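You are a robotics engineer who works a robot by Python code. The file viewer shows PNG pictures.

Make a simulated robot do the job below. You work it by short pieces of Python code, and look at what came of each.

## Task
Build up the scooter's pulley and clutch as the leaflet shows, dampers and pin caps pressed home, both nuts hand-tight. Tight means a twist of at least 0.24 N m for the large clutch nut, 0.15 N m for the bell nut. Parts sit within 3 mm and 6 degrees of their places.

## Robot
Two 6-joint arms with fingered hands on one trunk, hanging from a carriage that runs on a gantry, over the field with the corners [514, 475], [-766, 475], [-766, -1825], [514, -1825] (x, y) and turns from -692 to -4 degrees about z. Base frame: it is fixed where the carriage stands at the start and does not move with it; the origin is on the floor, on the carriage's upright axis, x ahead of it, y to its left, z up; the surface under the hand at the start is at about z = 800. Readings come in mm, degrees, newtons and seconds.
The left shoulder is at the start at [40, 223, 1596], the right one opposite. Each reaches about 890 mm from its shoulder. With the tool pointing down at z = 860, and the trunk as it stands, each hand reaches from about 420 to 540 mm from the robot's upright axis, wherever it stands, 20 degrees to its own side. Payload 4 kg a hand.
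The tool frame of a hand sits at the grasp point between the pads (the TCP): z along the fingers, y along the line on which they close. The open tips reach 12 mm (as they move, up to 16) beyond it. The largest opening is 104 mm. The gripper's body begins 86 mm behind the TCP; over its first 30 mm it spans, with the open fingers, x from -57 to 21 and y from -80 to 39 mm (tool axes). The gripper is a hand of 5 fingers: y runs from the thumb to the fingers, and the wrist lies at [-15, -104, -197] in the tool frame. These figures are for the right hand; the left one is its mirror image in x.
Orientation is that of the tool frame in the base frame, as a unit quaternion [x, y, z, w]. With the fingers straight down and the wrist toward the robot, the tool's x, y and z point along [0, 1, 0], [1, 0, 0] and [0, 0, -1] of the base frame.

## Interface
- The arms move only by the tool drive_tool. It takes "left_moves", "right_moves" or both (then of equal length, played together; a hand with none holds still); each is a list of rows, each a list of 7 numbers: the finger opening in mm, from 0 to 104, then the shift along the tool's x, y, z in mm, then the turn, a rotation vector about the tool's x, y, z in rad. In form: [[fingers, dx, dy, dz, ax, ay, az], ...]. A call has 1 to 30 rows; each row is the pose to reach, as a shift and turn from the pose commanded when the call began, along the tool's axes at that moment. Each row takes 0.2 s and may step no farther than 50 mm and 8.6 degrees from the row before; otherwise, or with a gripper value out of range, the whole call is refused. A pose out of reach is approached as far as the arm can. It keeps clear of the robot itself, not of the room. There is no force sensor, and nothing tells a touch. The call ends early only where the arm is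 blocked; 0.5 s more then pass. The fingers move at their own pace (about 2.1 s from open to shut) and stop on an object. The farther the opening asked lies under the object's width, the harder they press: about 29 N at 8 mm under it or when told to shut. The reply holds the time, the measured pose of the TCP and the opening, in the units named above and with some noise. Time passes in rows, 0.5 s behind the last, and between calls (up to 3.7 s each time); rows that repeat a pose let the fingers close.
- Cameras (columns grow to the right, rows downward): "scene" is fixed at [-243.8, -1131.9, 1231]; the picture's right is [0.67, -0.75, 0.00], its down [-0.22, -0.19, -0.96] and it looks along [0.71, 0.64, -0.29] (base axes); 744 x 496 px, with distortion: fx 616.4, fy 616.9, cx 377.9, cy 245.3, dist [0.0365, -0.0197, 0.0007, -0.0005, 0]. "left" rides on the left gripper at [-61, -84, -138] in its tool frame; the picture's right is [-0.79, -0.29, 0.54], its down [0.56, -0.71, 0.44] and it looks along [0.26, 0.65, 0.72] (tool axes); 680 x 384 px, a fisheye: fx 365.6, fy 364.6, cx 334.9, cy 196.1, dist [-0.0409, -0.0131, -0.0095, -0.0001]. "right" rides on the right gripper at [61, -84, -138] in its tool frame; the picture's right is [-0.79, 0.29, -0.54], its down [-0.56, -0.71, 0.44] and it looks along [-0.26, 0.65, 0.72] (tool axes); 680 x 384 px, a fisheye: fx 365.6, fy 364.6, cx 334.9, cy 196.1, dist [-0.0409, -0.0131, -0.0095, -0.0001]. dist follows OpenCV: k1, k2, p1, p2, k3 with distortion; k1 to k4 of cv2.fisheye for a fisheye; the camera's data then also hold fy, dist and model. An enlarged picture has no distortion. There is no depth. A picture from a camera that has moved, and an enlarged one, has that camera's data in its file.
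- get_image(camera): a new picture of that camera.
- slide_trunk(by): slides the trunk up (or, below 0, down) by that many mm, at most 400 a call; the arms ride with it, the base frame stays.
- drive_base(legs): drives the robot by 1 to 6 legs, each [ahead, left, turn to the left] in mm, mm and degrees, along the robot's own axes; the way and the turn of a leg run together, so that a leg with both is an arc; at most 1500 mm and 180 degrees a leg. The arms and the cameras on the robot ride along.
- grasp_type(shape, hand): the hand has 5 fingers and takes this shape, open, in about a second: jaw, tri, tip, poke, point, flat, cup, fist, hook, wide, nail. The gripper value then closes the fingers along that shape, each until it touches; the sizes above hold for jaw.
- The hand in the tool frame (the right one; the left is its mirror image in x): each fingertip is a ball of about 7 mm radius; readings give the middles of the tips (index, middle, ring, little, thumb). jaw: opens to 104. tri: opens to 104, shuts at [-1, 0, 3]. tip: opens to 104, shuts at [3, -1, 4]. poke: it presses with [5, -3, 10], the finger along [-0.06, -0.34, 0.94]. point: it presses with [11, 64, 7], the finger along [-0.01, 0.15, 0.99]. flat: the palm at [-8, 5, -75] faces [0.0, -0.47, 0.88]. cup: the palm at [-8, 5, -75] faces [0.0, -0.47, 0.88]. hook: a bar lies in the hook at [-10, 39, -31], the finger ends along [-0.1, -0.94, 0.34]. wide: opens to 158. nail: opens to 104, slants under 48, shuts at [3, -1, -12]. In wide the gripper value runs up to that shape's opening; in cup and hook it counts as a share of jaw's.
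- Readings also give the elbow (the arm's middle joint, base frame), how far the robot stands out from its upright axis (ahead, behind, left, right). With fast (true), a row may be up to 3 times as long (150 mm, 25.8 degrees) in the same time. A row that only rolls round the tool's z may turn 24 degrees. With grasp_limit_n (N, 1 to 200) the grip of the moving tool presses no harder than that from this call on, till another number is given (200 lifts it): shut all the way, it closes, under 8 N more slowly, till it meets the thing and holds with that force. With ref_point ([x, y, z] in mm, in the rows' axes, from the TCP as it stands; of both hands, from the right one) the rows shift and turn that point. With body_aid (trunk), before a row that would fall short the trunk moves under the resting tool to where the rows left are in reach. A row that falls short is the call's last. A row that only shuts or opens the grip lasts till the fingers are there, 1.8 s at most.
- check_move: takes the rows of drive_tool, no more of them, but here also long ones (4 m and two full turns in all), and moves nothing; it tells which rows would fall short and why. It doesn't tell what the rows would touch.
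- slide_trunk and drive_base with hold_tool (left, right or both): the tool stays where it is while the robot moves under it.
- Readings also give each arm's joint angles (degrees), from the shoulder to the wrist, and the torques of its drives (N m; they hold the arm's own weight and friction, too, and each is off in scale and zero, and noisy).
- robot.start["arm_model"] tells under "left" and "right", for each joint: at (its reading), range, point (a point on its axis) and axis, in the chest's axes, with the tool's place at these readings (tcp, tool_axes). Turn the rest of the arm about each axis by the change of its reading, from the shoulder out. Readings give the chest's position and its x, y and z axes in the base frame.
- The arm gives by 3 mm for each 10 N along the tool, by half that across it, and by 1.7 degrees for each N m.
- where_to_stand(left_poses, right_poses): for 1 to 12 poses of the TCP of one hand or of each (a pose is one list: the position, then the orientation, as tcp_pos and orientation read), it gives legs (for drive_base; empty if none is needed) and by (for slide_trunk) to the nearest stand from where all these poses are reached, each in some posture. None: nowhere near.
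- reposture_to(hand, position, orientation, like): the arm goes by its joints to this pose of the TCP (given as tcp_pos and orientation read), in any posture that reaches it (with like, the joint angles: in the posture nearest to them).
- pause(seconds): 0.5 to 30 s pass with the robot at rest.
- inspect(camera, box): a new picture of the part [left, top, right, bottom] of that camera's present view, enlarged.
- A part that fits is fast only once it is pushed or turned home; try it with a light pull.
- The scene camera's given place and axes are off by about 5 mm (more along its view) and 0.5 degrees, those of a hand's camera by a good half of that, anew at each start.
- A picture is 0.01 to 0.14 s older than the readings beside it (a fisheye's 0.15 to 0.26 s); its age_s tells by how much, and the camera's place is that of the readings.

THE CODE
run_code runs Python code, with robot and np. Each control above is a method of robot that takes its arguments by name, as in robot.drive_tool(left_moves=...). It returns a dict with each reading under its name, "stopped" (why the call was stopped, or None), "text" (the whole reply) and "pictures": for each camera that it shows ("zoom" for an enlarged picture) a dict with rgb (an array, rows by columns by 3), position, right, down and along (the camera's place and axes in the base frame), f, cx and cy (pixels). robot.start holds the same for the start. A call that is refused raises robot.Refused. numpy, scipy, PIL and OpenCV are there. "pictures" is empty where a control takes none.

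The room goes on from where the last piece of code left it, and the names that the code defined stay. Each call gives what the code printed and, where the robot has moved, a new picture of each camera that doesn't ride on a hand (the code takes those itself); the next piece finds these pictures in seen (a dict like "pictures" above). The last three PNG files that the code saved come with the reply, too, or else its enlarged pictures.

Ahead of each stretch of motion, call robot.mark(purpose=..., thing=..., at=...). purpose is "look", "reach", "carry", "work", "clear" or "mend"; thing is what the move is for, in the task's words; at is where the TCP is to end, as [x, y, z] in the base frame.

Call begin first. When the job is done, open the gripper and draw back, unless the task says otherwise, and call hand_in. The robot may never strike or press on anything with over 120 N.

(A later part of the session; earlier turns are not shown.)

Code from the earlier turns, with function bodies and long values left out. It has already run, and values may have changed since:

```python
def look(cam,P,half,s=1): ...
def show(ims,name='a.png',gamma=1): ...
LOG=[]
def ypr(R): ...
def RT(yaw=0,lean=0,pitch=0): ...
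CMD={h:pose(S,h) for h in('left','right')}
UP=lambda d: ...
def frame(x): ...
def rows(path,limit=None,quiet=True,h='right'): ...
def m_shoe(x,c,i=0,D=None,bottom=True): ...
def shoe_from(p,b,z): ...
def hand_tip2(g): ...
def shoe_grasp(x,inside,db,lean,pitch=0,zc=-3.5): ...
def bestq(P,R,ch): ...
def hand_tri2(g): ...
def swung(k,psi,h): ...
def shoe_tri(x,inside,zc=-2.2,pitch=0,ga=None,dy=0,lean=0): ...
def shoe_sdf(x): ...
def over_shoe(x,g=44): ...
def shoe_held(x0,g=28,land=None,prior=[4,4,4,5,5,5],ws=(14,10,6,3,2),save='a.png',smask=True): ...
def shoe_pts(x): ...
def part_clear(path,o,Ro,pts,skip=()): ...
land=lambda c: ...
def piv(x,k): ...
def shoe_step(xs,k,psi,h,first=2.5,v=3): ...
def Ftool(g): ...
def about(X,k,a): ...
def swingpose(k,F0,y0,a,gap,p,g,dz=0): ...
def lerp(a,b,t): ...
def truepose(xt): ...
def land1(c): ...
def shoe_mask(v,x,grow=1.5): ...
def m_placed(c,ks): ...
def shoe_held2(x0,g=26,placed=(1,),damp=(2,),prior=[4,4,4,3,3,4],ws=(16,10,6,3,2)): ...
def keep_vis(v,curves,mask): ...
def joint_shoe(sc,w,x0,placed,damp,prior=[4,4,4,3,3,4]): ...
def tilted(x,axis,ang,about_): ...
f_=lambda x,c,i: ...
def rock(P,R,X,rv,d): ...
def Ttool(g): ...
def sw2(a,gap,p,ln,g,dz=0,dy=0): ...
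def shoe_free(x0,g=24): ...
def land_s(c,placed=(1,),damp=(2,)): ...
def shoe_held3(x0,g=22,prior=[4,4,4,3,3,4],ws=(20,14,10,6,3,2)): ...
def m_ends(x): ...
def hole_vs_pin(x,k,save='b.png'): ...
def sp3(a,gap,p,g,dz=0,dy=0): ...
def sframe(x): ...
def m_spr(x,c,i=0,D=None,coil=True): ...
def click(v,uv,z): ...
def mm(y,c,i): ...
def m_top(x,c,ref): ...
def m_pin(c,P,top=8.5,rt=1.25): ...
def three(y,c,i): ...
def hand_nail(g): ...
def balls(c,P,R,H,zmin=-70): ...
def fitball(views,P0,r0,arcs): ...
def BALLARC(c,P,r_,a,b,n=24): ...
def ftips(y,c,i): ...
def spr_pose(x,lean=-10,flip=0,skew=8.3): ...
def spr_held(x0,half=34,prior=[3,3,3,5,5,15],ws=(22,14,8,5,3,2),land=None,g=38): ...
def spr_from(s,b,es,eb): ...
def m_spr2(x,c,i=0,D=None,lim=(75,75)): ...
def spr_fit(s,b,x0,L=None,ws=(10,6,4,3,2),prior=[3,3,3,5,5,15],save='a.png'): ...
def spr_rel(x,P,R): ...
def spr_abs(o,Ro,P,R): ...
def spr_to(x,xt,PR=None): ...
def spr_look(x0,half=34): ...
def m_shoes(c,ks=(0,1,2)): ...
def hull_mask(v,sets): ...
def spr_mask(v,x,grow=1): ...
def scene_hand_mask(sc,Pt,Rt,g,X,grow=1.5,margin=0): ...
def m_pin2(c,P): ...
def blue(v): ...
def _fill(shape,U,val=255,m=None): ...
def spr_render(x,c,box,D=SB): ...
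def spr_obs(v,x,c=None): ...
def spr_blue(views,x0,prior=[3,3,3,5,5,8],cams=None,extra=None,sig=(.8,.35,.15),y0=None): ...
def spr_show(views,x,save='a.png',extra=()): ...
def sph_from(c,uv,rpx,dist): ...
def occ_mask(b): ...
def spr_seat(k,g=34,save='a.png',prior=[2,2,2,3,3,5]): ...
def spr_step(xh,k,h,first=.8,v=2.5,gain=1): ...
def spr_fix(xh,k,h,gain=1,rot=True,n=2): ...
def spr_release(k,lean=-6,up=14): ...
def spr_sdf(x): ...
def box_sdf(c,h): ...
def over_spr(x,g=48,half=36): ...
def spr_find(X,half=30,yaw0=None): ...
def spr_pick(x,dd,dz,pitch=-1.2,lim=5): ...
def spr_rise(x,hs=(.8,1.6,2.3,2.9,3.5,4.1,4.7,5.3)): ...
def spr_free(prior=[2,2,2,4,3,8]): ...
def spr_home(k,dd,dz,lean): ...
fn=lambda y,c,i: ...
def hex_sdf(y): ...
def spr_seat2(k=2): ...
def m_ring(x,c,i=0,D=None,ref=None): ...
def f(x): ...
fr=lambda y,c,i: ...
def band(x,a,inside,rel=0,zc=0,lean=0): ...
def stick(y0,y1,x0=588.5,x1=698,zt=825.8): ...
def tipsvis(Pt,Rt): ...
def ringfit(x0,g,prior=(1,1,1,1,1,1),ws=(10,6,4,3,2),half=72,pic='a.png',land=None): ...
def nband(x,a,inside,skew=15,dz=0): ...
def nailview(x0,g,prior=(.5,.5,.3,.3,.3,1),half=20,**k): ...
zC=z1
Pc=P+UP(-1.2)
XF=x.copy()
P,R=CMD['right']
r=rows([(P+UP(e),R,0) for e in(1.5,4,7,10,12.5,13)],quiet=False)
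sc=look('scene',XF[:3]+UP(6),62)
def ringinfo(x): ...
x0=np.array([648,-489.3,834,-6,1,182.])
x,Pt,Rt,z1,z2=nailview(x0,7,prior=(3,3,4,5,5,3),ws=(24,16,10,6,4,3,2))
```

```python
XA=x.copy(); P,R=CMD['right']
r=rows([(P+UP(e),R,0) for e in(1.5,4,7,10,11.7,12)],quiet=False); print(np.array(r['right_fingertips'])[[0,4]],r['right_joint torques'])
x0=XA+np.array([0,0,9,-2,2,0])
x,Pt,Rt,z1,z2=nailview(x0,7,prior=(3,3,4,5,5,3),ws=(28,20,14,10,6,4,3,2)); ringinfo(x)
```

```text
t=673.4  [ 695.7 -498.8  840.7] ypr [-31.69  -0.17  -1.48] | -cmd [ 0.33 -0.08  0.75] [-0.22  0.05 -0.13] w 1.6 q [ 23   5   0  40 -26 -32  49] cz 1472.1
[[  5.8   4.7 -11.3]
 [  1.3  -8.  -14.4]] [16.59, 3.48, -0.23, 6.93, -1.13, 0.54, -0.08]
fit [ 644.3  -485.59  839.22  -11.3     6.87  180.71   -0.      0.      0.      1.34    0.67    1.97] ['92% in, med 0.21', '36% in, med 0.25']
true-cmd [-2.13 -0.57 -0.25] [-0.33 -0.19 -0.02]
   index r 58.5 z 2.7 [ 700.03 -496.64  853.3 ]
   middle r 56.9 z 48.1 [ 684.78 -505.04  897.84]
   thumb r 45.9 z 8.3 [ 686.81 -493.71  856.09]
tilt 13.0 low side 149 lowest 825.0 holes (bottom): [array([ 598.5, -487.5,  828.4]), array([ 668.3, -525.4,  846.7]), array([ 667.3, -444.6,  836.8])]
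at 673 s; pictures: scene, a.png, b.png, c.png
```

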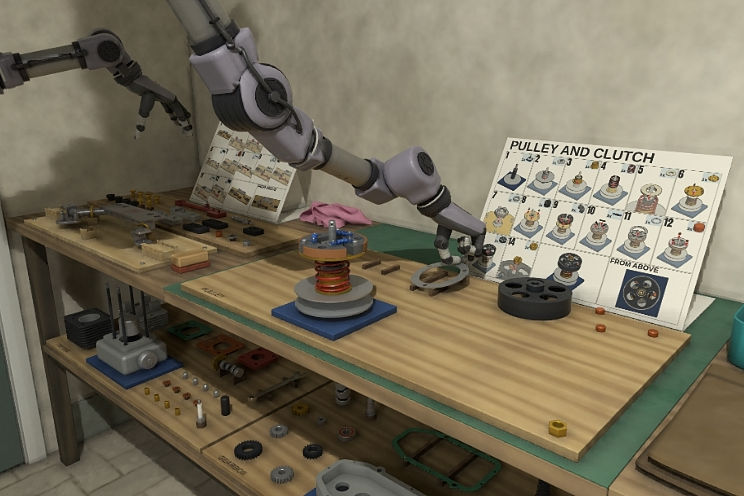

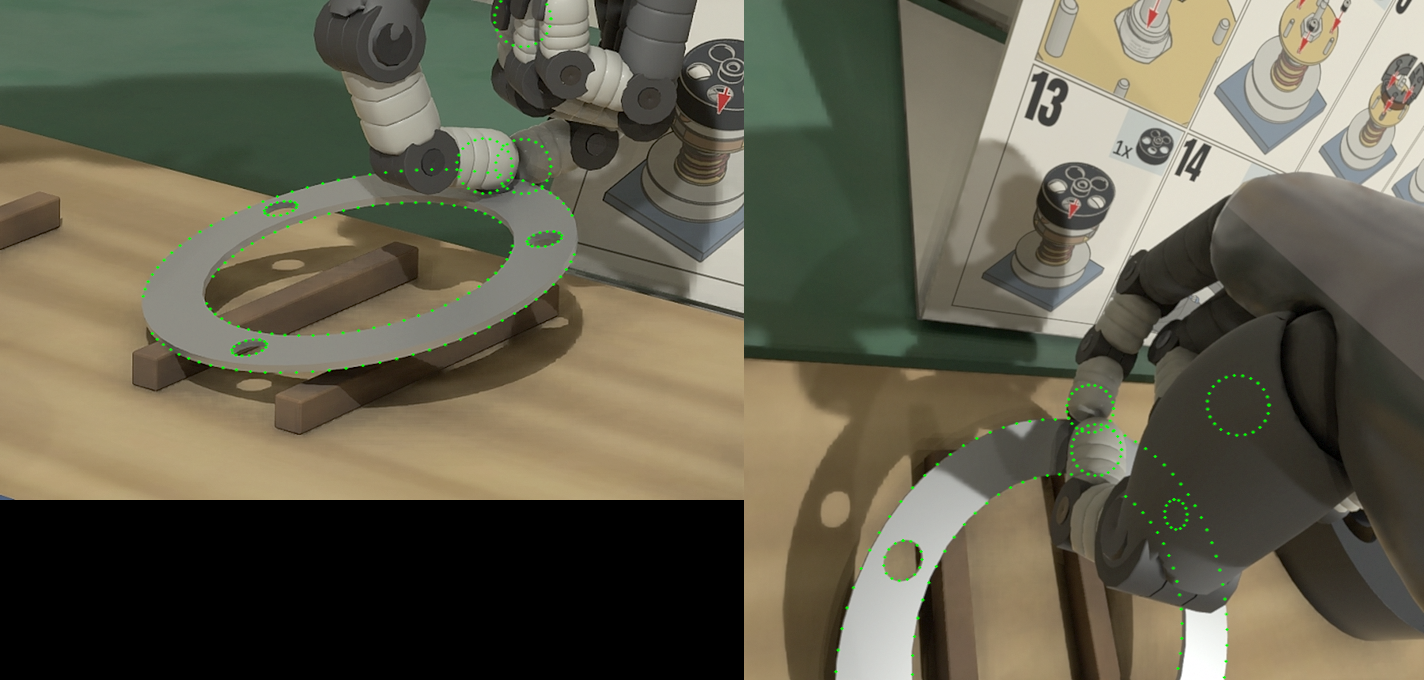

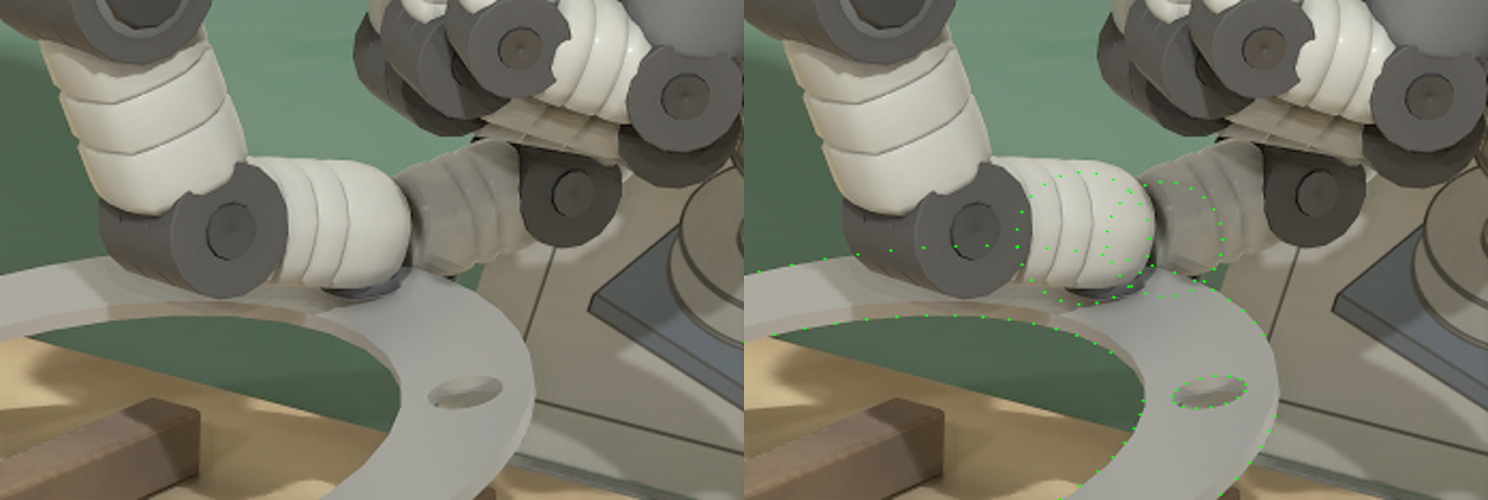

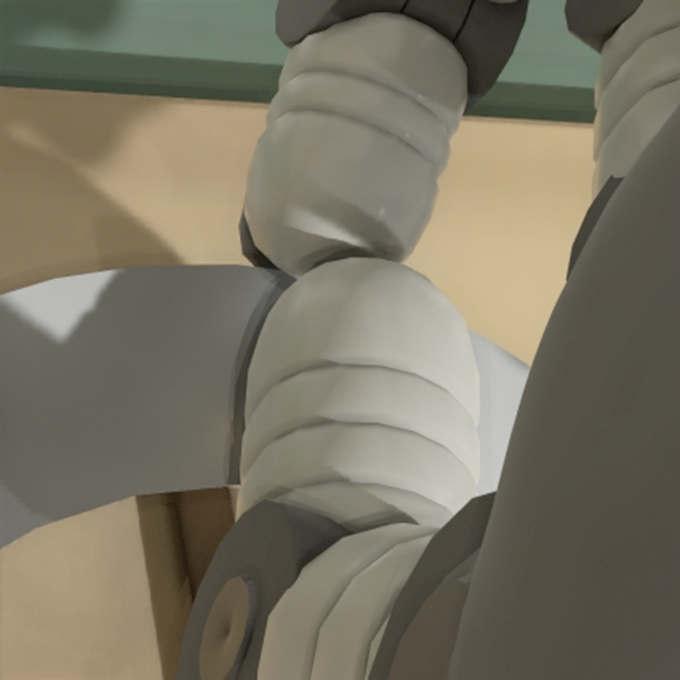

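```python
XB=x.copy(); P,R=CMD['right']
robot.mark(purpose='mend',thing='retainer ring',at=[float(v) for v in P+UP(-21)])
r=rows([(P+np.array([e*.1,-e*.08,-e]),R,0) for e in(2,6,11,15.5,19,21,21.3)],quiet=False); print(np.array(r['right_fingertips'])[[0,4]],r['right_joint torques'])
x0=np.array([645,-487,828,-1,0,181])
x,Pt,Rt,z1,z2=nailview(x0,2,prior=(3,3,3,4,4,3),ws=(20,14,10,6,4,3,2)); ringinfo(x)
for L in LOG:
    if L.get('right_shape')=='wide': print(L['clock'],L['right_grip_width'],np.round(L['right_tcp_pos']),np.array(L['right_fingertips']).ravel())
```

```text
t=675.1  [ 698.1 -501.5  819.7] ypr [-31.69  -0.11  -1.38] | -cmd [ 0.6  -1.07  1.05] [-0.12  0.1  -0.13] w 0.5 q [ 28   6   0  26 -34 -24  58] cz 1472.1
[[  5.8   4.7 -11.3]
 [  1.5  -6.2 -14.3]] [16.9, 3.9, 0.0, 6.52, -0.77, 0.35, -0.13]
fit [ 645.77 -487.2   828.25    0.13    1.9   180.92   -0.      0.     -0.      1.73    0.24    1.68] ['87% in, med 0.16', '32% in, med 0.27']
true-cmd [-2.04 -1.54  0.22] [-0.26 -0.39 -0.11]
   index r 57.8 z 4.9 [ 702.25 -499.26  832.45]
   middle r 46.6 z 49.2 [ 687.04 -507.5   877.03]
   thumb r 46.0 z 7.7 [ 690.67 -497.11  835.19]
tilt 1.9 low side 86 lowest 824.4 holes (bottom): [array([ 598.7, -488. ,  826.4]), array([ 669.9, -527.6,  827.5]), array([ 668.6, -446.2,  824.8])]
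78.6 156.1 [ 661. -280.  895.] [ 14.1  84.  -16.2 -10.6  84.6 -15.1 -32.9  75.9 -13.1 -57.2  70.  -30.    0.4 -83.9 -14. ]
80.8 123.3 [ 660. -289.  835.] [ 11.8  68.2  -3.2  -9.8  69.2  -1.  -32.2  70.2  -5.9 -57.6  63.7 -24.6   0.  -67.9  -2.9]
81.8 121.4 [ 663. -287.  828.] [ 11.6  66.4  -2.3 -10.   66.9  -0.9 -31.9  68.   -5.1 -56.5  62.7 -23.2  -0.2 -67.5  -1.8]
83.3 92.2 [ 667. -286.  835.] [ 10.2  45.2   6.3 -10.3  47.3   4.5 -30.6  54.5   0.3 -54.   49.9 -15.2  -0.5 -40.5   5.6]
84.7 96.0 [ 662. -286.  839.] [ 10.1  49.    6.3  -8.9  54.1   3.7 -30.6  54.5   0.3 -54.   49.9 -15.2   0.6 -53.9   2.8]
90.2 117.4 [ 662. -286.  839.] [ 12.2  64.5   1.   -9.1  68.   -0.3 -32.4  67.7  -5.6 -56.4  61.7 -23.   -0.2 -68.3  -3.8]
91.7 117.4 [ 661. -289.  825.] [ 12.   65.2   0.5  -9.1  68.   -0.3 -32.4  67.7  -5.6 -56.4  61.7 -23.   -0.2 -68.3  -3.8]
92.4 114.8 [ 662. -288.  824.] [ 11.5  63.8   0.8  -9.7  65.4   0.6 -31.4  65.3  -2.5 -54.7  57.6 -20.7   0.3 -65.   -1.5]
93.7 103.7 [ 662. -287.  826.] [ 11.5  57.9   2.9  -9.3  58.4   3.4 -30.1  51.8   1.5 -54.5  49.4 -14.3  -0.3 -59.8   2.6]
95.2 93.7 [ 661. -290.  852.] [ 10.7  53.7   4.1 -10.1  54.5   4.1 -30.8  54.5   0.9 -54.8  51.1 -16.9   0.  -56.6   1.9]
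99.4 124.0 [ 532. -340.  945.] [ 11.8  68.2  -2.7  -9.7  69.5  -2.4 -31.3  69.   -6.  -56.9  63.6 -25.5  -0.1 -68.6  -4.2]
100.9 124.0 [ 646. -296.  946.] [ 11.8  68.2  -2.7  -9.7  69.5  -2.4 -31.3  69.   -6.  -56.9  63.6 -25.5  -0.1 -68.6  -4.2]
102.4 127.7 [ 647. -294.  867.] [ 11.5  68.3  -4.6  -9.6  70.5  -2.9 -31.9  69.6  -5.9 -56.   62.7 -23.4  -0.5 -71.1  -4.7]
104.3 117.3 [ 651. -294.  830.] [ 12.   64.3  -0.6  -9.3  64.9   1.6 -31.3  64.9  -2.7 -55.5  61.4 -21.8  -0.2 -67.3  -2.5]
105.4 100.4 [ 652. -293.  833.] [ 11.   57.4   3.6  -9.2  59.2   4.2 -31.3  53.1  -0.1 -53.7  50.8 -15.8   0.2 -58.3   1.9]
107.1 86.2 [ 650. -295.  858.] [ 10.1  50.    4.1 -10.   51.2   4.5 -29.9  50.2   0.3 -54.1  49.4 -14.9  -0.7 -52.3   3.3]
109.2 125.1 [ 644. -278.  828.] [ 11.7  69.7  -2.6 -10.2  68.7  -2.2 -31.6  69.6  -6.  -55.7  61.6 -23.1  -0.2 -69.5  -4.2]
111.2 125.2 [ 643. -315.  830.] [ 11.7  69.7  -2.6 -10.2  68.7  -2.2 -31.6  69.6  -6.  -55.7  61.6 -23.1  -0.2 -69.5  -4.2]
113.4 123.6 [ 642. -350.  828.] [ 11.7  69.7  -2.6 -10.2  68.7  -2.2 -31.6  69.6  -6.  -57.2  65.3 -25.1   1.1 -68.8  -4.3]
115.5 117.1 [ 640. -339.  822.] [ 11.8  64.   -0.1 -10.1  64.6  -0.4 -31.3  65.3  -3.1 -55.1  59.9 -22.    0.1 -65.5  -1.6]
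116.2 113.1 [ 640. -342.  824.] [ 11.1  60.8   1.  -10.6  62.2   1.7 -32.1  62.8  -1.4 -55.9  58.8 -21.8   0.4 -60.4   0.1]
117.2 104.8 [ 641. -343.  826.] [ 10.7  58.7   3.2 -10.2  59.1   2.9 -30.3  54.9  -0.2 -54.3  50.3 -16.   -0.7 -58.    2.2]
118.9 54.6 [ 639. -342.  835.] [  8.9  35.2   3.6  -9.8  35.    3.7 -29.3  37.4   1.  -50.3  36.7 -12.2  -0.9 -34.3   2.9]
122.1 125.2 [ 635. -305.  866.] [ 12.1  68.5  -4.1 -10.2  69.5  -2.  -32.4  68.8  -6.1 -55.9  61.4 -23.   -0.4 -70.6  -3.8]
124.9 123.3 [ 665. -331.  831.] [ 12.1  68.5  -4.1 -10.2  69.5  -2.  -32.4  68.8  -6.1 -56.5  63.1 -24.7  -0.4 -70.6  -3.8]
126.9 123.3 [ 665. -312.  830.] [ 12.1  68.5  -4.1 -10.2  69.5  -2.  -32.4  68.8  -6.1 -56.5  63.1 -24.7  -0.4 -70.6  -3.8]
129.2 123.4 [ 681. -341.  830.] [ 12.1  68.5  -4.1 -10.2  69.5  -2.  -32.4  68.8  -6.1 -56.5  63.1 -24.7  -0.3 -69.8  -3.4]
132.8 121.2 [ 685. -327.  833.] [ 12.   66.6  -2.1 -10.   68.2  -1.8 -31.3  68.1  -4.7 -56.8  64.6 -23.9   0.2 -67.7  -3.5]
134.1 117.2 [ 681. -327.  819.] [ 12.1  66.3  -1.2  -9.4  66.7   0.2 -31.3  67.1  -3.8 -56.4  62.3 -23.1   0.1 -67.7  -2.9]
134.8 117.4 [ 682. -330.  820.] [ 10.6  62.2   0.1 -10.   66.1   0.3 -31.5  64.1  -1.9 -56.1  58.9 -21.   -0.1 -63.8  -0.8]
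136.3 98.5 [ 682. -329.  819.] [ 10.8  61.5   2.5  -9.5  62.5   2.5 -30.9  57.1   1.2 -54.   53.  -17.6  -0.1 -55.9   1.8]
137.8 100.1 [ 681. -330.  826.] [ 11.2  60.2   1.8  -9.8  60.9   1.  -30.9  57.1   1.2 -54.   53.  -17.6   0.  -58.    2.3]
138.8 100.7 [ 681. -330.  826.] [ 11.2  60.2   1.8 -10.4  61.3   3.3 -30.9  57.1   1.2 -54.   53.  -17.6   0.  -58.    2.3]
140.1 100.5 [ 683. -330.  821.] [ 11.3  60.6   2.2 -10.2  61.3   1.7 -30.9  57.1   1.2 -54.   53.  -17.6  -0.7 -57.1   2. ]
141.2 104.2 [ 684. -329.  822.] [ 11.4  59.1   3.  -10.2  58.3   4.2 -30.   52.4   0.6 -53.6  49.9 -15.8  -0.9 -57.4   3.1]
142.9 87.7 [ 688. -331.  836.] [ 10.6  46.2   5.2 -11.   48.6   3.5 -30.2  43.9   0.4 -52.3  43.7 -12.5   0.2 -30.5   6.6]
144.5 94.3 [ 684. -330.  854.] [ 11.   56.8   3.9  -9.7  57.4   3.6 -31.2  56.2  -0.3 -54.3  50.4 -15.9  -0.7 -58.4   1.4]
146.0 123.1 [ 684. -330.  854.] [ 11.9  69.6  -3.2  -9.4  70.2  -1.8 -32.2  70.2  -6.5 -57.2  64.8 -25.3   0.  -70.3  -3. ]
148.9 125.3 [ 691. -330.  828.] [ 11.7  69.7  -3.9  -9.4  70.2  -1.8 -32.2  70.2  -6.5 -57.2  64.8 -25.3   0.  -70.3  -3. ]
150.5 119.7 [ 681. -332.  819.] [ 12.   65.4  -1.4  -9.8  67.2   0.7 -31.8  66.9  -4.  -56.3  62.5 -23.2   0.2 -67.4  -2.4]
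151.2 115.4 [ 680. -329.  819.] [ 12.1  63.9   0.3 -10.5  65.4   1.  -31.6  63.6  -2.9 -55.9  59.4 -21.3  -0.2 -63.    0.4]
152.9 108.1 [ 680. -328.  819.] [ 11.3  58.7   3.4 -10.3  56.8   3.3 -31.1  53.1  -0.4 -54.7  50.5 -15.9  -0.2 -58.5   1. ]
154.4 105.4 [ 679. -329.  828.] [ 11.   58.3   2.9 -10.3  56.8   3.3 -30.1  51.1   0.6 -54.7  50.5 -15.9   0.  -60.3   1.6]
155.4 105.5 [ 679. -329.  828.] [ 11.   58.3   2.9  -9.9  58.2   3.7 -29.9  52.4   0.6 -54.7  50.5 -15.9   0.2 -59.3   1. ]
156.7 105.3 [ 680. -330.  824.] [ 10.9  57.8   3.5 -10.5  56.7   3.4 -30.   50.7   0.2 -54.1  49.9 -15.8   0.5 -59.8   2. ]
158.2 117.4 [ 679. -329.  821.] [ 11.7  64.9  -0.3 -10.1  66.7  -0.4 -32.   65.5  -3.2 -56.3  61.  -22.1  -0.4 -66.   -1.6]
159.2 116.6 [ 680. -334.  818.] [ 11.3  64.6   0.  -10.7  64.4   1.  -32.   64.9  -3.  -55.3  59.9 -21.4  -0.7 -65.1  -1.7]
161.3 98.1 [ 680. -335.  819.] [ 11.3  59.9   1.8  -9.   57.7   4.5 -30.9  54.2   0.4 -54.5  51.8 -16.    0.1 -61.4   0.8]
163.2 95.6 [ 680. -335.  830.] [ 10.7  55.9   3.8 -10.   56.    4.7 -28.9  49.4   0.1 -53.3  47.9 -14.6  -0.2 -54.9   3. ]
165.3 125.3 [ 669. -335.  863.] [ 12.4  68.8  -2.9  -9.9  70.5  -2.  -32.7  70.1  -5.6 -56.8  61.5 -22.6  -0.1 -69.7  -3.5]
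168.3 125.1 [ 670. -334.  863.] [ 12.4  68.8  -2.9  -9.9  70.5  -2.  -32.7  70.1  -5.6 -55.7  62.8 -24.5  -0.1 -69.7  -3.5]
171.2 123.4 [ 693. -334.  824.] [ 12.4  68.8  -2.9  -9.9  70.5  -2.  -32.7  70.1  -5.6 -55.7  62.8 -24.5   0.5 -68.3  -3.4]
172.8 118.5 [ 681. -337.  819.] [ 11.7  64.2  -0.6  -9.8  65.3  -0.1 -31.7  65.4  -3.  -55.5  61.1 -22.6   0.5 -65.2  -2.6]
173.5 115.7 [ 682. -335.  821.] [ 10.9  62.8   0.   -9.8  65.1   1.7 -32.   64.8  -3.4 -56.   59.3 -20.6  -0.4 -63.   -1.8]
175.0 98.2 [ 683. -335.  822.] [ 10.6  59.4   2.8 -10.2  58.6   4.7 -30.9  53.6  -0.3 -54.2  50.7 -16.2   0.9 -59.7   1.1]
176.9 93.8 [ 685. -334.  835.] [  9.6  48.6   6.2  -9.2  50.3   4.1 -29.4  49.1   0.2 -52.7  45.9 -13.8  -0.6 -49.4   3.8]
179.4 97.5 [ 645. -309.  894.] [ 11.1  54.2   4.1 -10.2  56.2   3.8 -30.9  56.7   0.1 -53.9  51.4 -17.    0.9 -57.5   1.8]
at 675 s; pictures: scene, a.png, b.png, c.png
```

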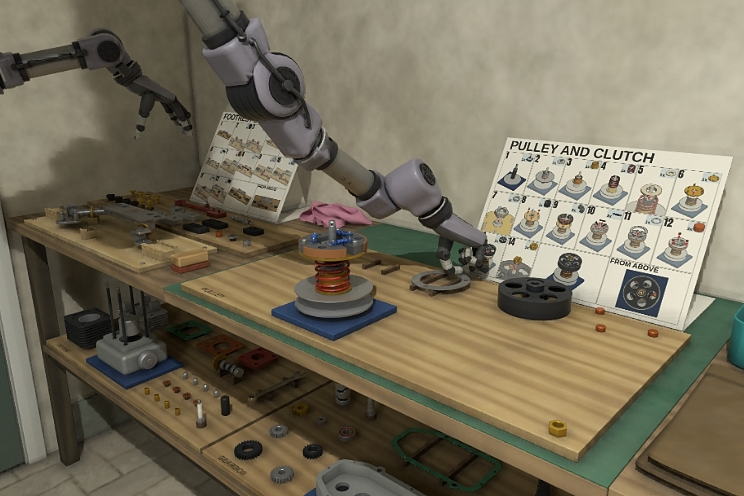

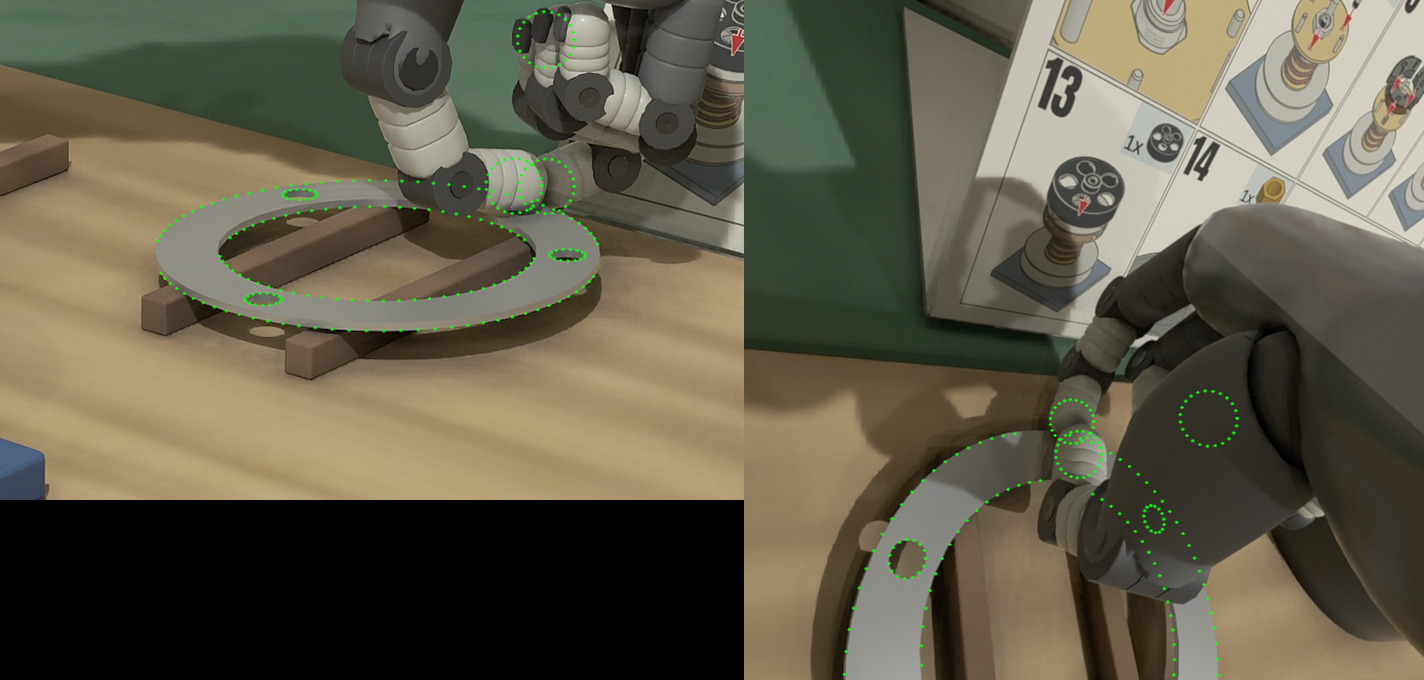

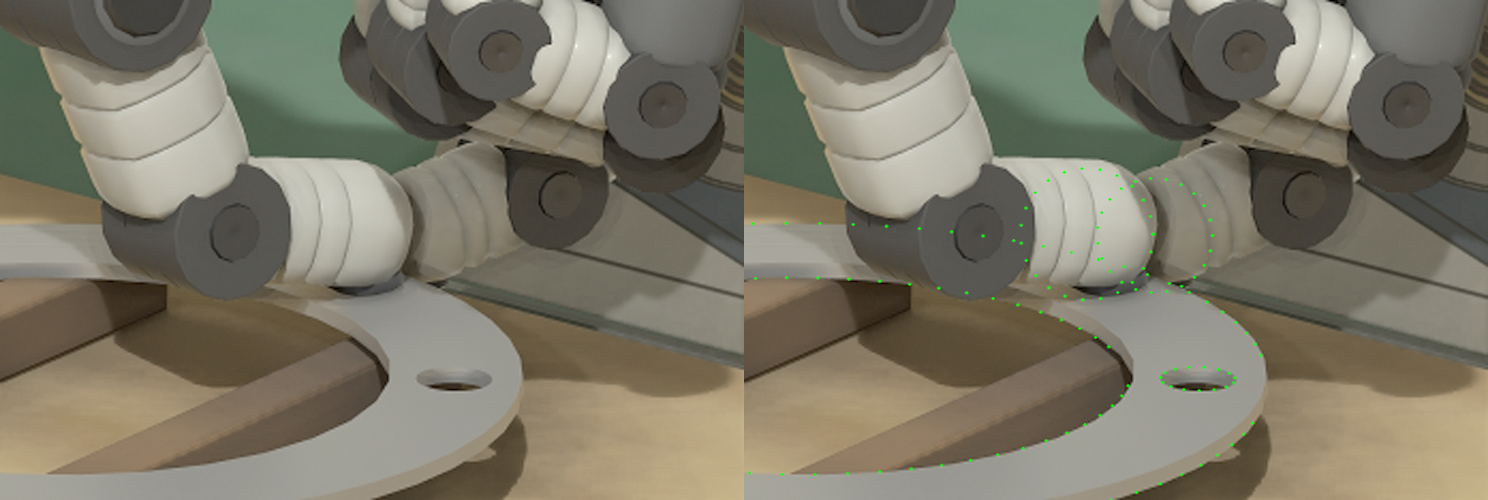

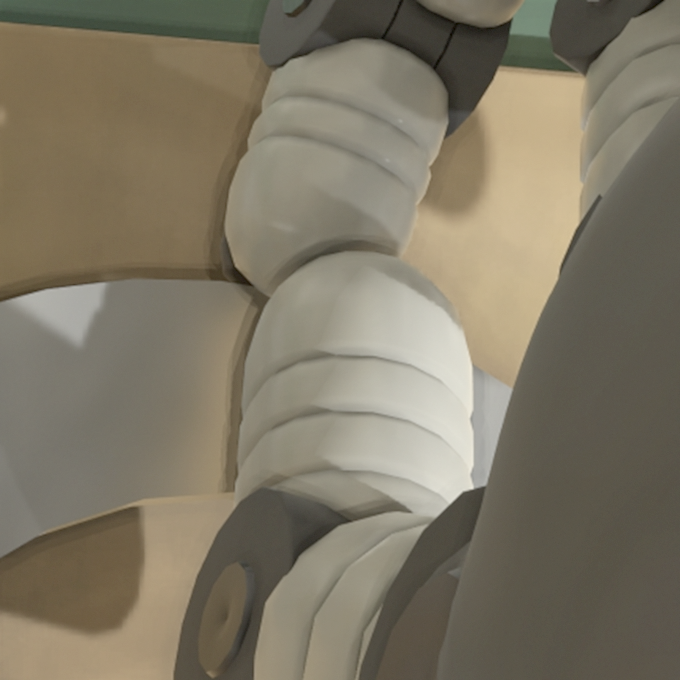

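```python
XF=x.copy(); XF[2:5]=[827.5,0,0]; P,R=CMD['right']; M=P+R@np.array([4,-1,-7.])
R2=RT(ypr(R)[0]+.5,ypr(R)[1],-5.0); P2=M+np.array([-3.6,3.2,1.2])-R2@np.array([4,-1,-7.])
r=rows([(P,R,10),lerp((P,R,18),(P2,R2,18),.15),lerp((P,R,18),(P2,R2,18),.6),(P2,R2,18),(P2,R2,18)],quiet=False); print(np.array(r['right_fingertips'])[[0,4]],r['right_joint torques'])
x,Pt,Rt,z1,z2=nailview(XF,18,prior=(3,3,1,1,1,3),ws=(20,14,10,6,4,3,2)); ringinfo(x)
```

```text
t=677.8  [ 693.2 -499.4  820.4] ypr [-31.27  -0.25  -5.12] | -cmd [-1.11 -1.94  0.46] [-0.31  0.05 -0.23] w 18.4 q [ 24   6   0  30 -42 -22  65] cz 1472.1
[[  7.   14.7 -12.5]
 [  1.8 -17.1 -12. ]] [16.48, 3.98, -0.26, 6.86, -0.74, 0.33, -0.11]
fit [ 645.25 -487.81  827.76    0.02   -0.01  180.75   -0.      0.     -0.      0.36   -0.37   -0.  ] ['88% in, med 0.15', '32% in, med 0.28']
true-cmd [-1.95 -1.64  0.25] [-0.18 -0.51 -0.07]
   index r 63.4 z 9.3 [ 707.46 -499.93  836.07]
   middle r 37.9 z 41.6 [ 680.09 -502.77  868.3 ]
   thumb r 32.5 z 6.1 [ 677.72 -487.97  832.81]
tilt 0.0 low side 330 lowest 825.7 holes (bottom): [array([ 598.2, -488.4,  825.8]), array([ 669.3, -528.2,  825.7]), array([ 668.2, -446.8,  825.8])]
at 678 s; pictures: scene, a.png, b.png, c.png
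```

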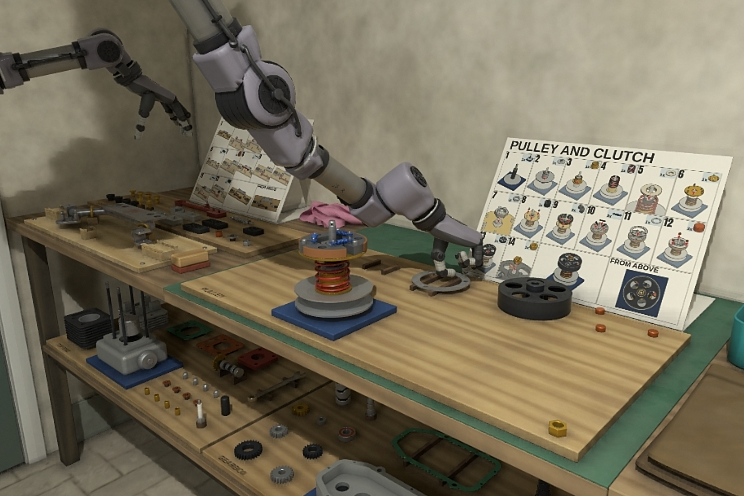

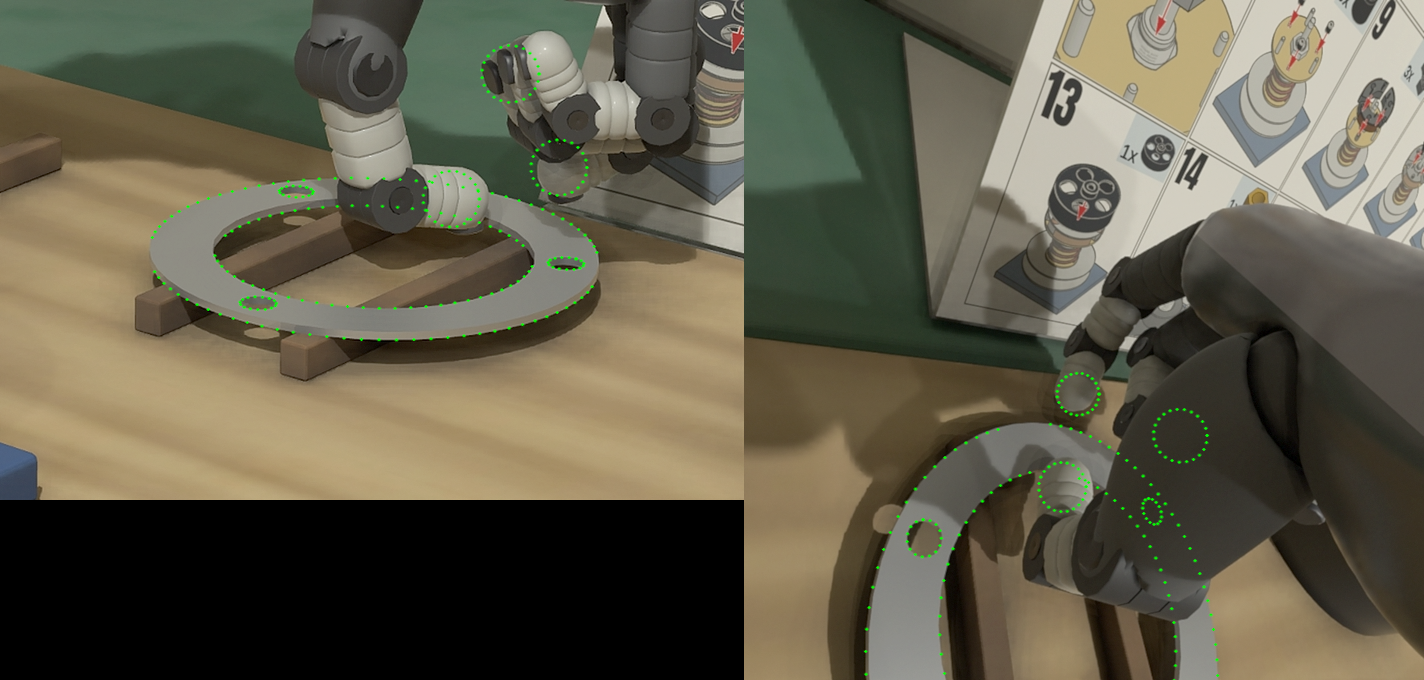

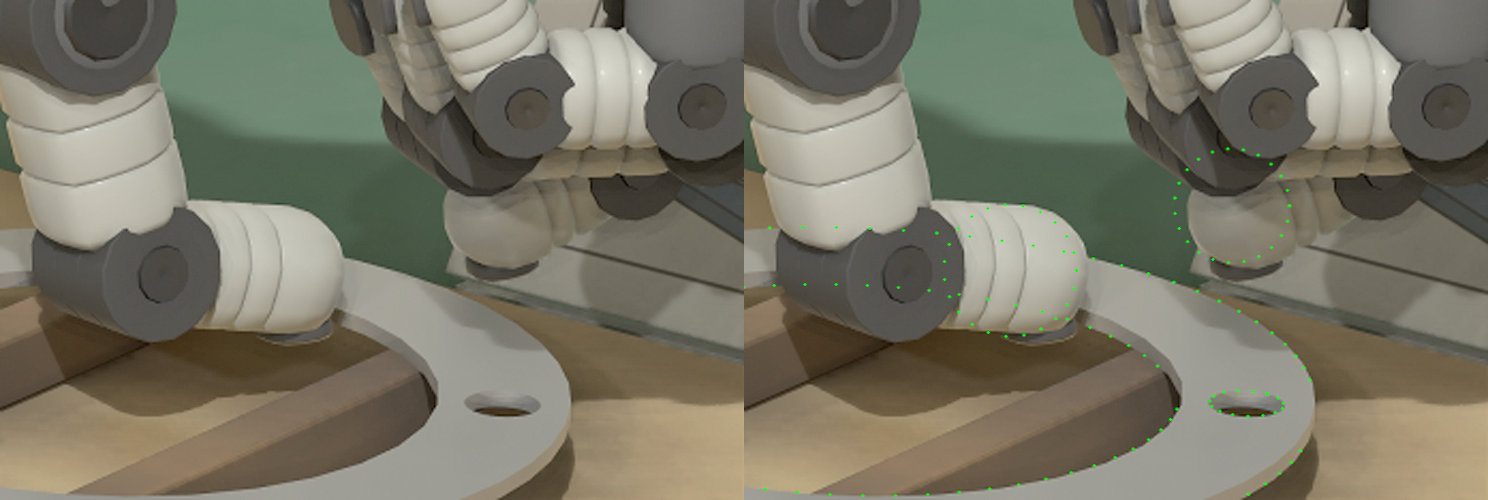

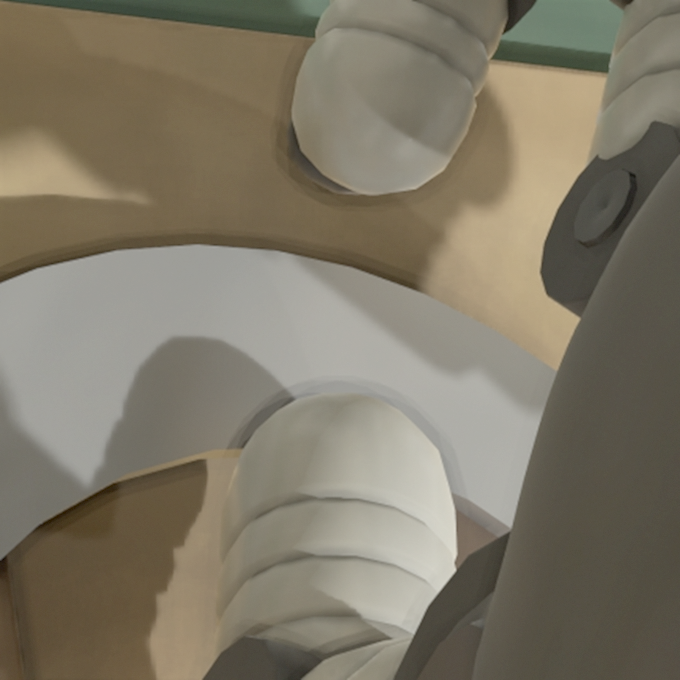

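```python
for L in LOG[-9:]: print(L['clock'],L['right_grip_width'],np.array(L['right_fingertips']).ravel())
XF=x.copy(); P,R=CMD['right']; M=P+R@np.array([4,-1,-7.])
R2=RT(-33.5,ypr(R)[1],-4.6); P2=M+np.array([-1.6,-2.8,-3.2])-R2@np.array([4,-1,-7.])
r=rows([lerp((P,R,18),(P2,R2,18),s) for s in(.4,.85,1)],quiet=False); print(np.array(r['right_fingertips'])[[0,4]],r['right_joint torques'])
x,Pt,Rt,z1,z2=nailview(XF,18,prior=(1,1,.3,.3,.3,1)); ringinfo(x)
```

```text
663.0 95.3 [ 11.2  57.4   2.5  -9.9  -4.1 -43.5 -25.7  -8.  -56.1 -42.  -10.1 -61.7   0.3 -58.5   2.2]
666.0 18.7 [  7.3  15.4 -12.6  -9.7  -3.9 -47.1 -26.1  -6.6 -54.6 -42.2 -10.4 -60.5  -0.5 -16.8 -13.3]
667.3 18.6 [  7.3  15.4 -12.6 -10.3  -3.1 -46.5 -26.   -7.  -55.5 -42.3 -10.2 -61.8  -0.5 -16.8 -13.3]
669.2 10.3 [  7.8   9.7 -12.  -10.1  -3.5 -55.9 -26.9  -5.3 -63.6 -42.1  -7.5 -67.9   0.1 -14.1 -14.1]
670.2 10.9 [  7.8   9.7 -12.   -9.9  -3.6 -52.7 -26.7  -7.  -60.9 -41.8  -9.3 -66.7   0.1 -14.1 -14.1]
671.7 9.0 [  7.4   9.4 -12.6  -9.9  -3.6 -52.7 -26.7  -7.  -60.9 -41.8  -9.3 -66.7   0.2 -14.  -13.5]
673.4 1.6 [  5.8   4.7 -11.3  -9.5  -2.7 -56.  -26.5  -6.3 -63.6 -42.5  -7.8 -68.1   1.3  -8.  -14.4]
675.1 0.5 [  5.8   4.7 -11.3  -9.5  -2.7 -56.  -26.5  -6.3 -63.6 -42.5  -7.3 -69.    1.5  -6.2 -14.3]
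677.8 18.4 [  7.   14.7 -12.5  -9.9  -4.3 -46.4 -26.1  -7.3 -55.1 -41.7 -10.2 -62.4   1.8 -17.1 -12. ]
t=678.8  [ 693.7 -501.9  816.5] ypr [-33.48  -0.04  -4.67] | -cmd [ 1.21 -1.7  -0.23] [-0.1  -0.01  0.01] w 18.4 q [ 25   6   0  27 -45 -23  70] cz 1472.1
[[  7.   14.7 -12.5]
 [  1.8 -17.1 -12. ]] [15.5, 3.78, -0.15, 6.56, -0.77, 0.1, -0.17]
fit [ 645.34 -487.79  827.73    0.02   -0.01  180.73   -0.      0.01   -0.      2.12    0.35    0.4 ] ['87% in, med 0.18', '34% in, med 0.27']
true-cmd [-1.94 -3.48  0.77] [-0.07 -0.39 -0.01]
   index r 62.8 z 6.6 [ 705.7  -505.22  833.29]
   middle r 38.3 z 38.9 [ 678.41 -507.14  865.65]
   thumb r 31.4 z 3.5 [ 676.44 -492.05  830.26]
tilt 0.0 low side 342 lowest 825.7 holes (bottom): [array([ 598.3, -488.4,  825.7]), array([ 669.4, -528.2,  825.7]), array([ 668.3, -446.8,  825.7])]
at 679 s; pictures: scene, a.png, b.png, c.png
```

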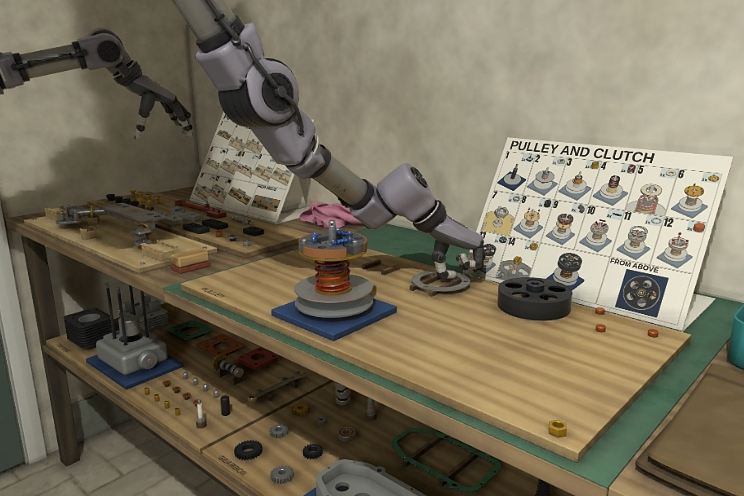

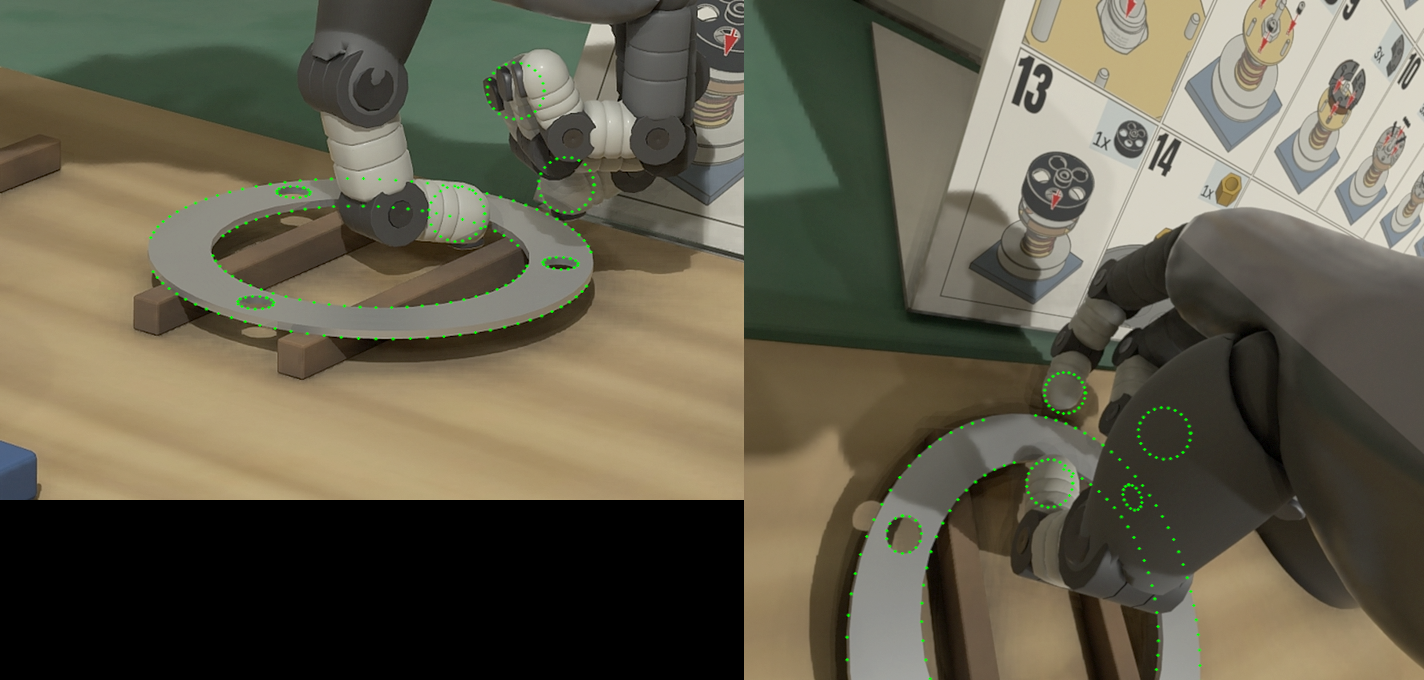

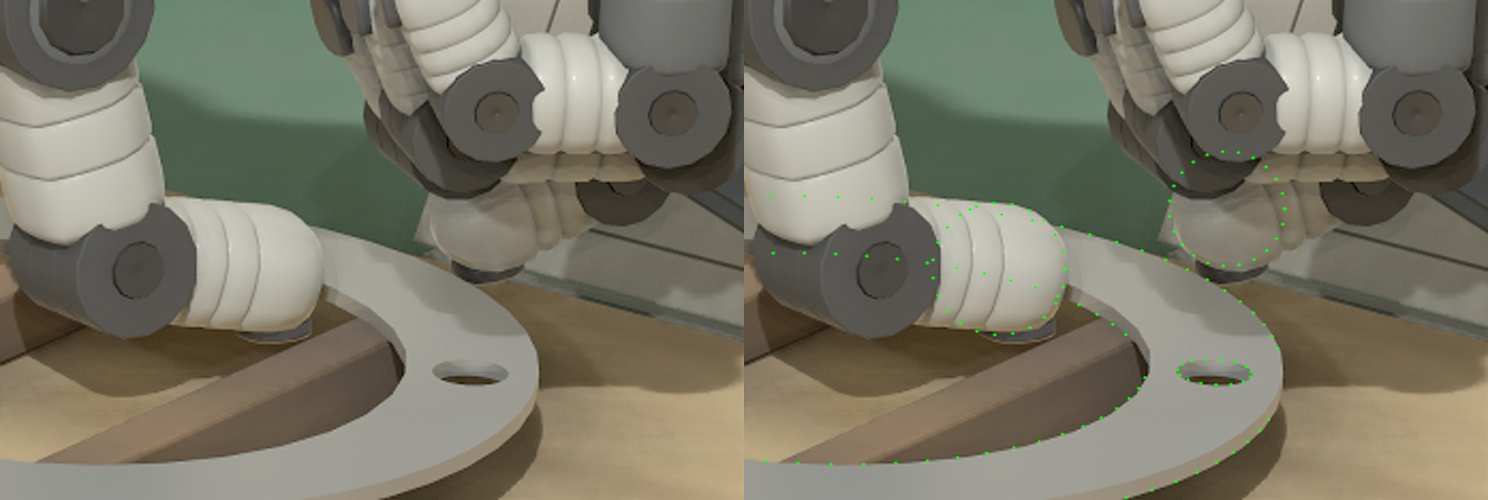

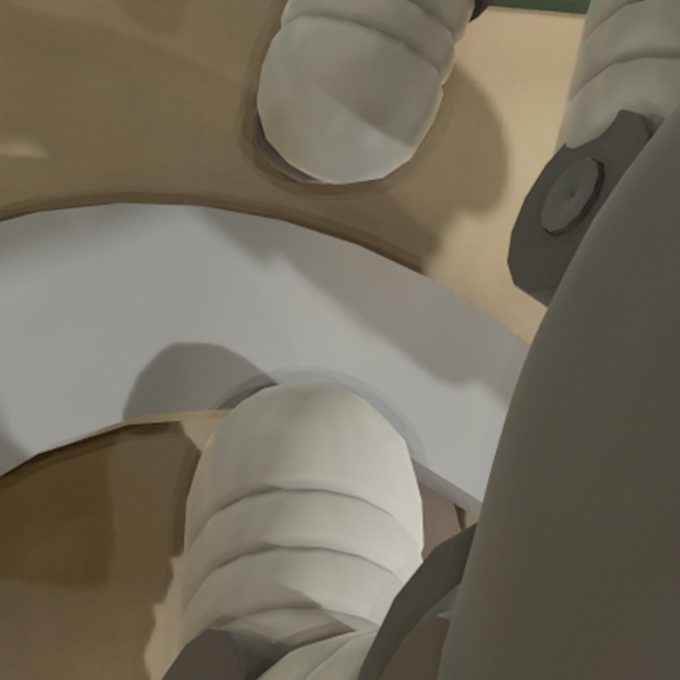

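```python
P,R=CMD['right']; M=P+R@np.array([4,-1,-7.]); zB=z1
R2=RT(-33.5,ypr(R)[1],-3.5); P2=M+np.array([0,0,-.7])-R2@np.array([4,-1,-7.])
r=rows([(P2,R2,18)]+[(P2,R2,0)]*5,limit=7,quiet=False); print(np.array(r['right_fingertips']).ravel(),r['right_joint torques'])
x,Pt,Rt,z1,z2=nailview(XF,8,prior=(2,2,1,2,2,3)); ringinfo(x)
```

```text
t=680.5  [ 694.  -502.1  816.7] ypr [-33.89  -0.3   -3.74] | -cmd [ 1.62 -1.97  0.7 ] [-0.42 -0.01 -0.41] w 9.2 q [ 26   6   0  27 -43 -24  68] cz 1472.1
[  7.4  11.  -11.6  -9.9  -2.8 -53.9 -25.7  -7.1 -61.8 -41.7  -8.9 -67.1   0.1 -14.  -14.4] [14.87, 2.37, -0.2, 5.94, -0.61, 0.23, -0.15]
fit [ 645.76 -488.05  827.81    0.28   -0.46  180.66   -0.      0.     -0.      1.45    0.36    1.64] ['83% in, med 0.18', '33% in, med 0.27']
true-cmd [-1.77 -3.48  1.05] [-0.49 -0.48 -0.04]
   index r 59.3 z 5.0 [ 703.2  -503.05  831.44]
   middle r 39.3 z 46.5 [ 680.12 -507.96  872.94]
   thumb r 33.2 z 6.1 [ 678.3  -495.04  832.74]
tilt 0.5 low side 301 lowest 825.3 holes (bottom): [array([ 598.7, -488.6,  826. ]), array([ 669.7, -528.5,  825.4]), array([ 668.8, -447. ,  826. ])]
at 681 s; pictures: scene, a.png, b.png, c.png
```

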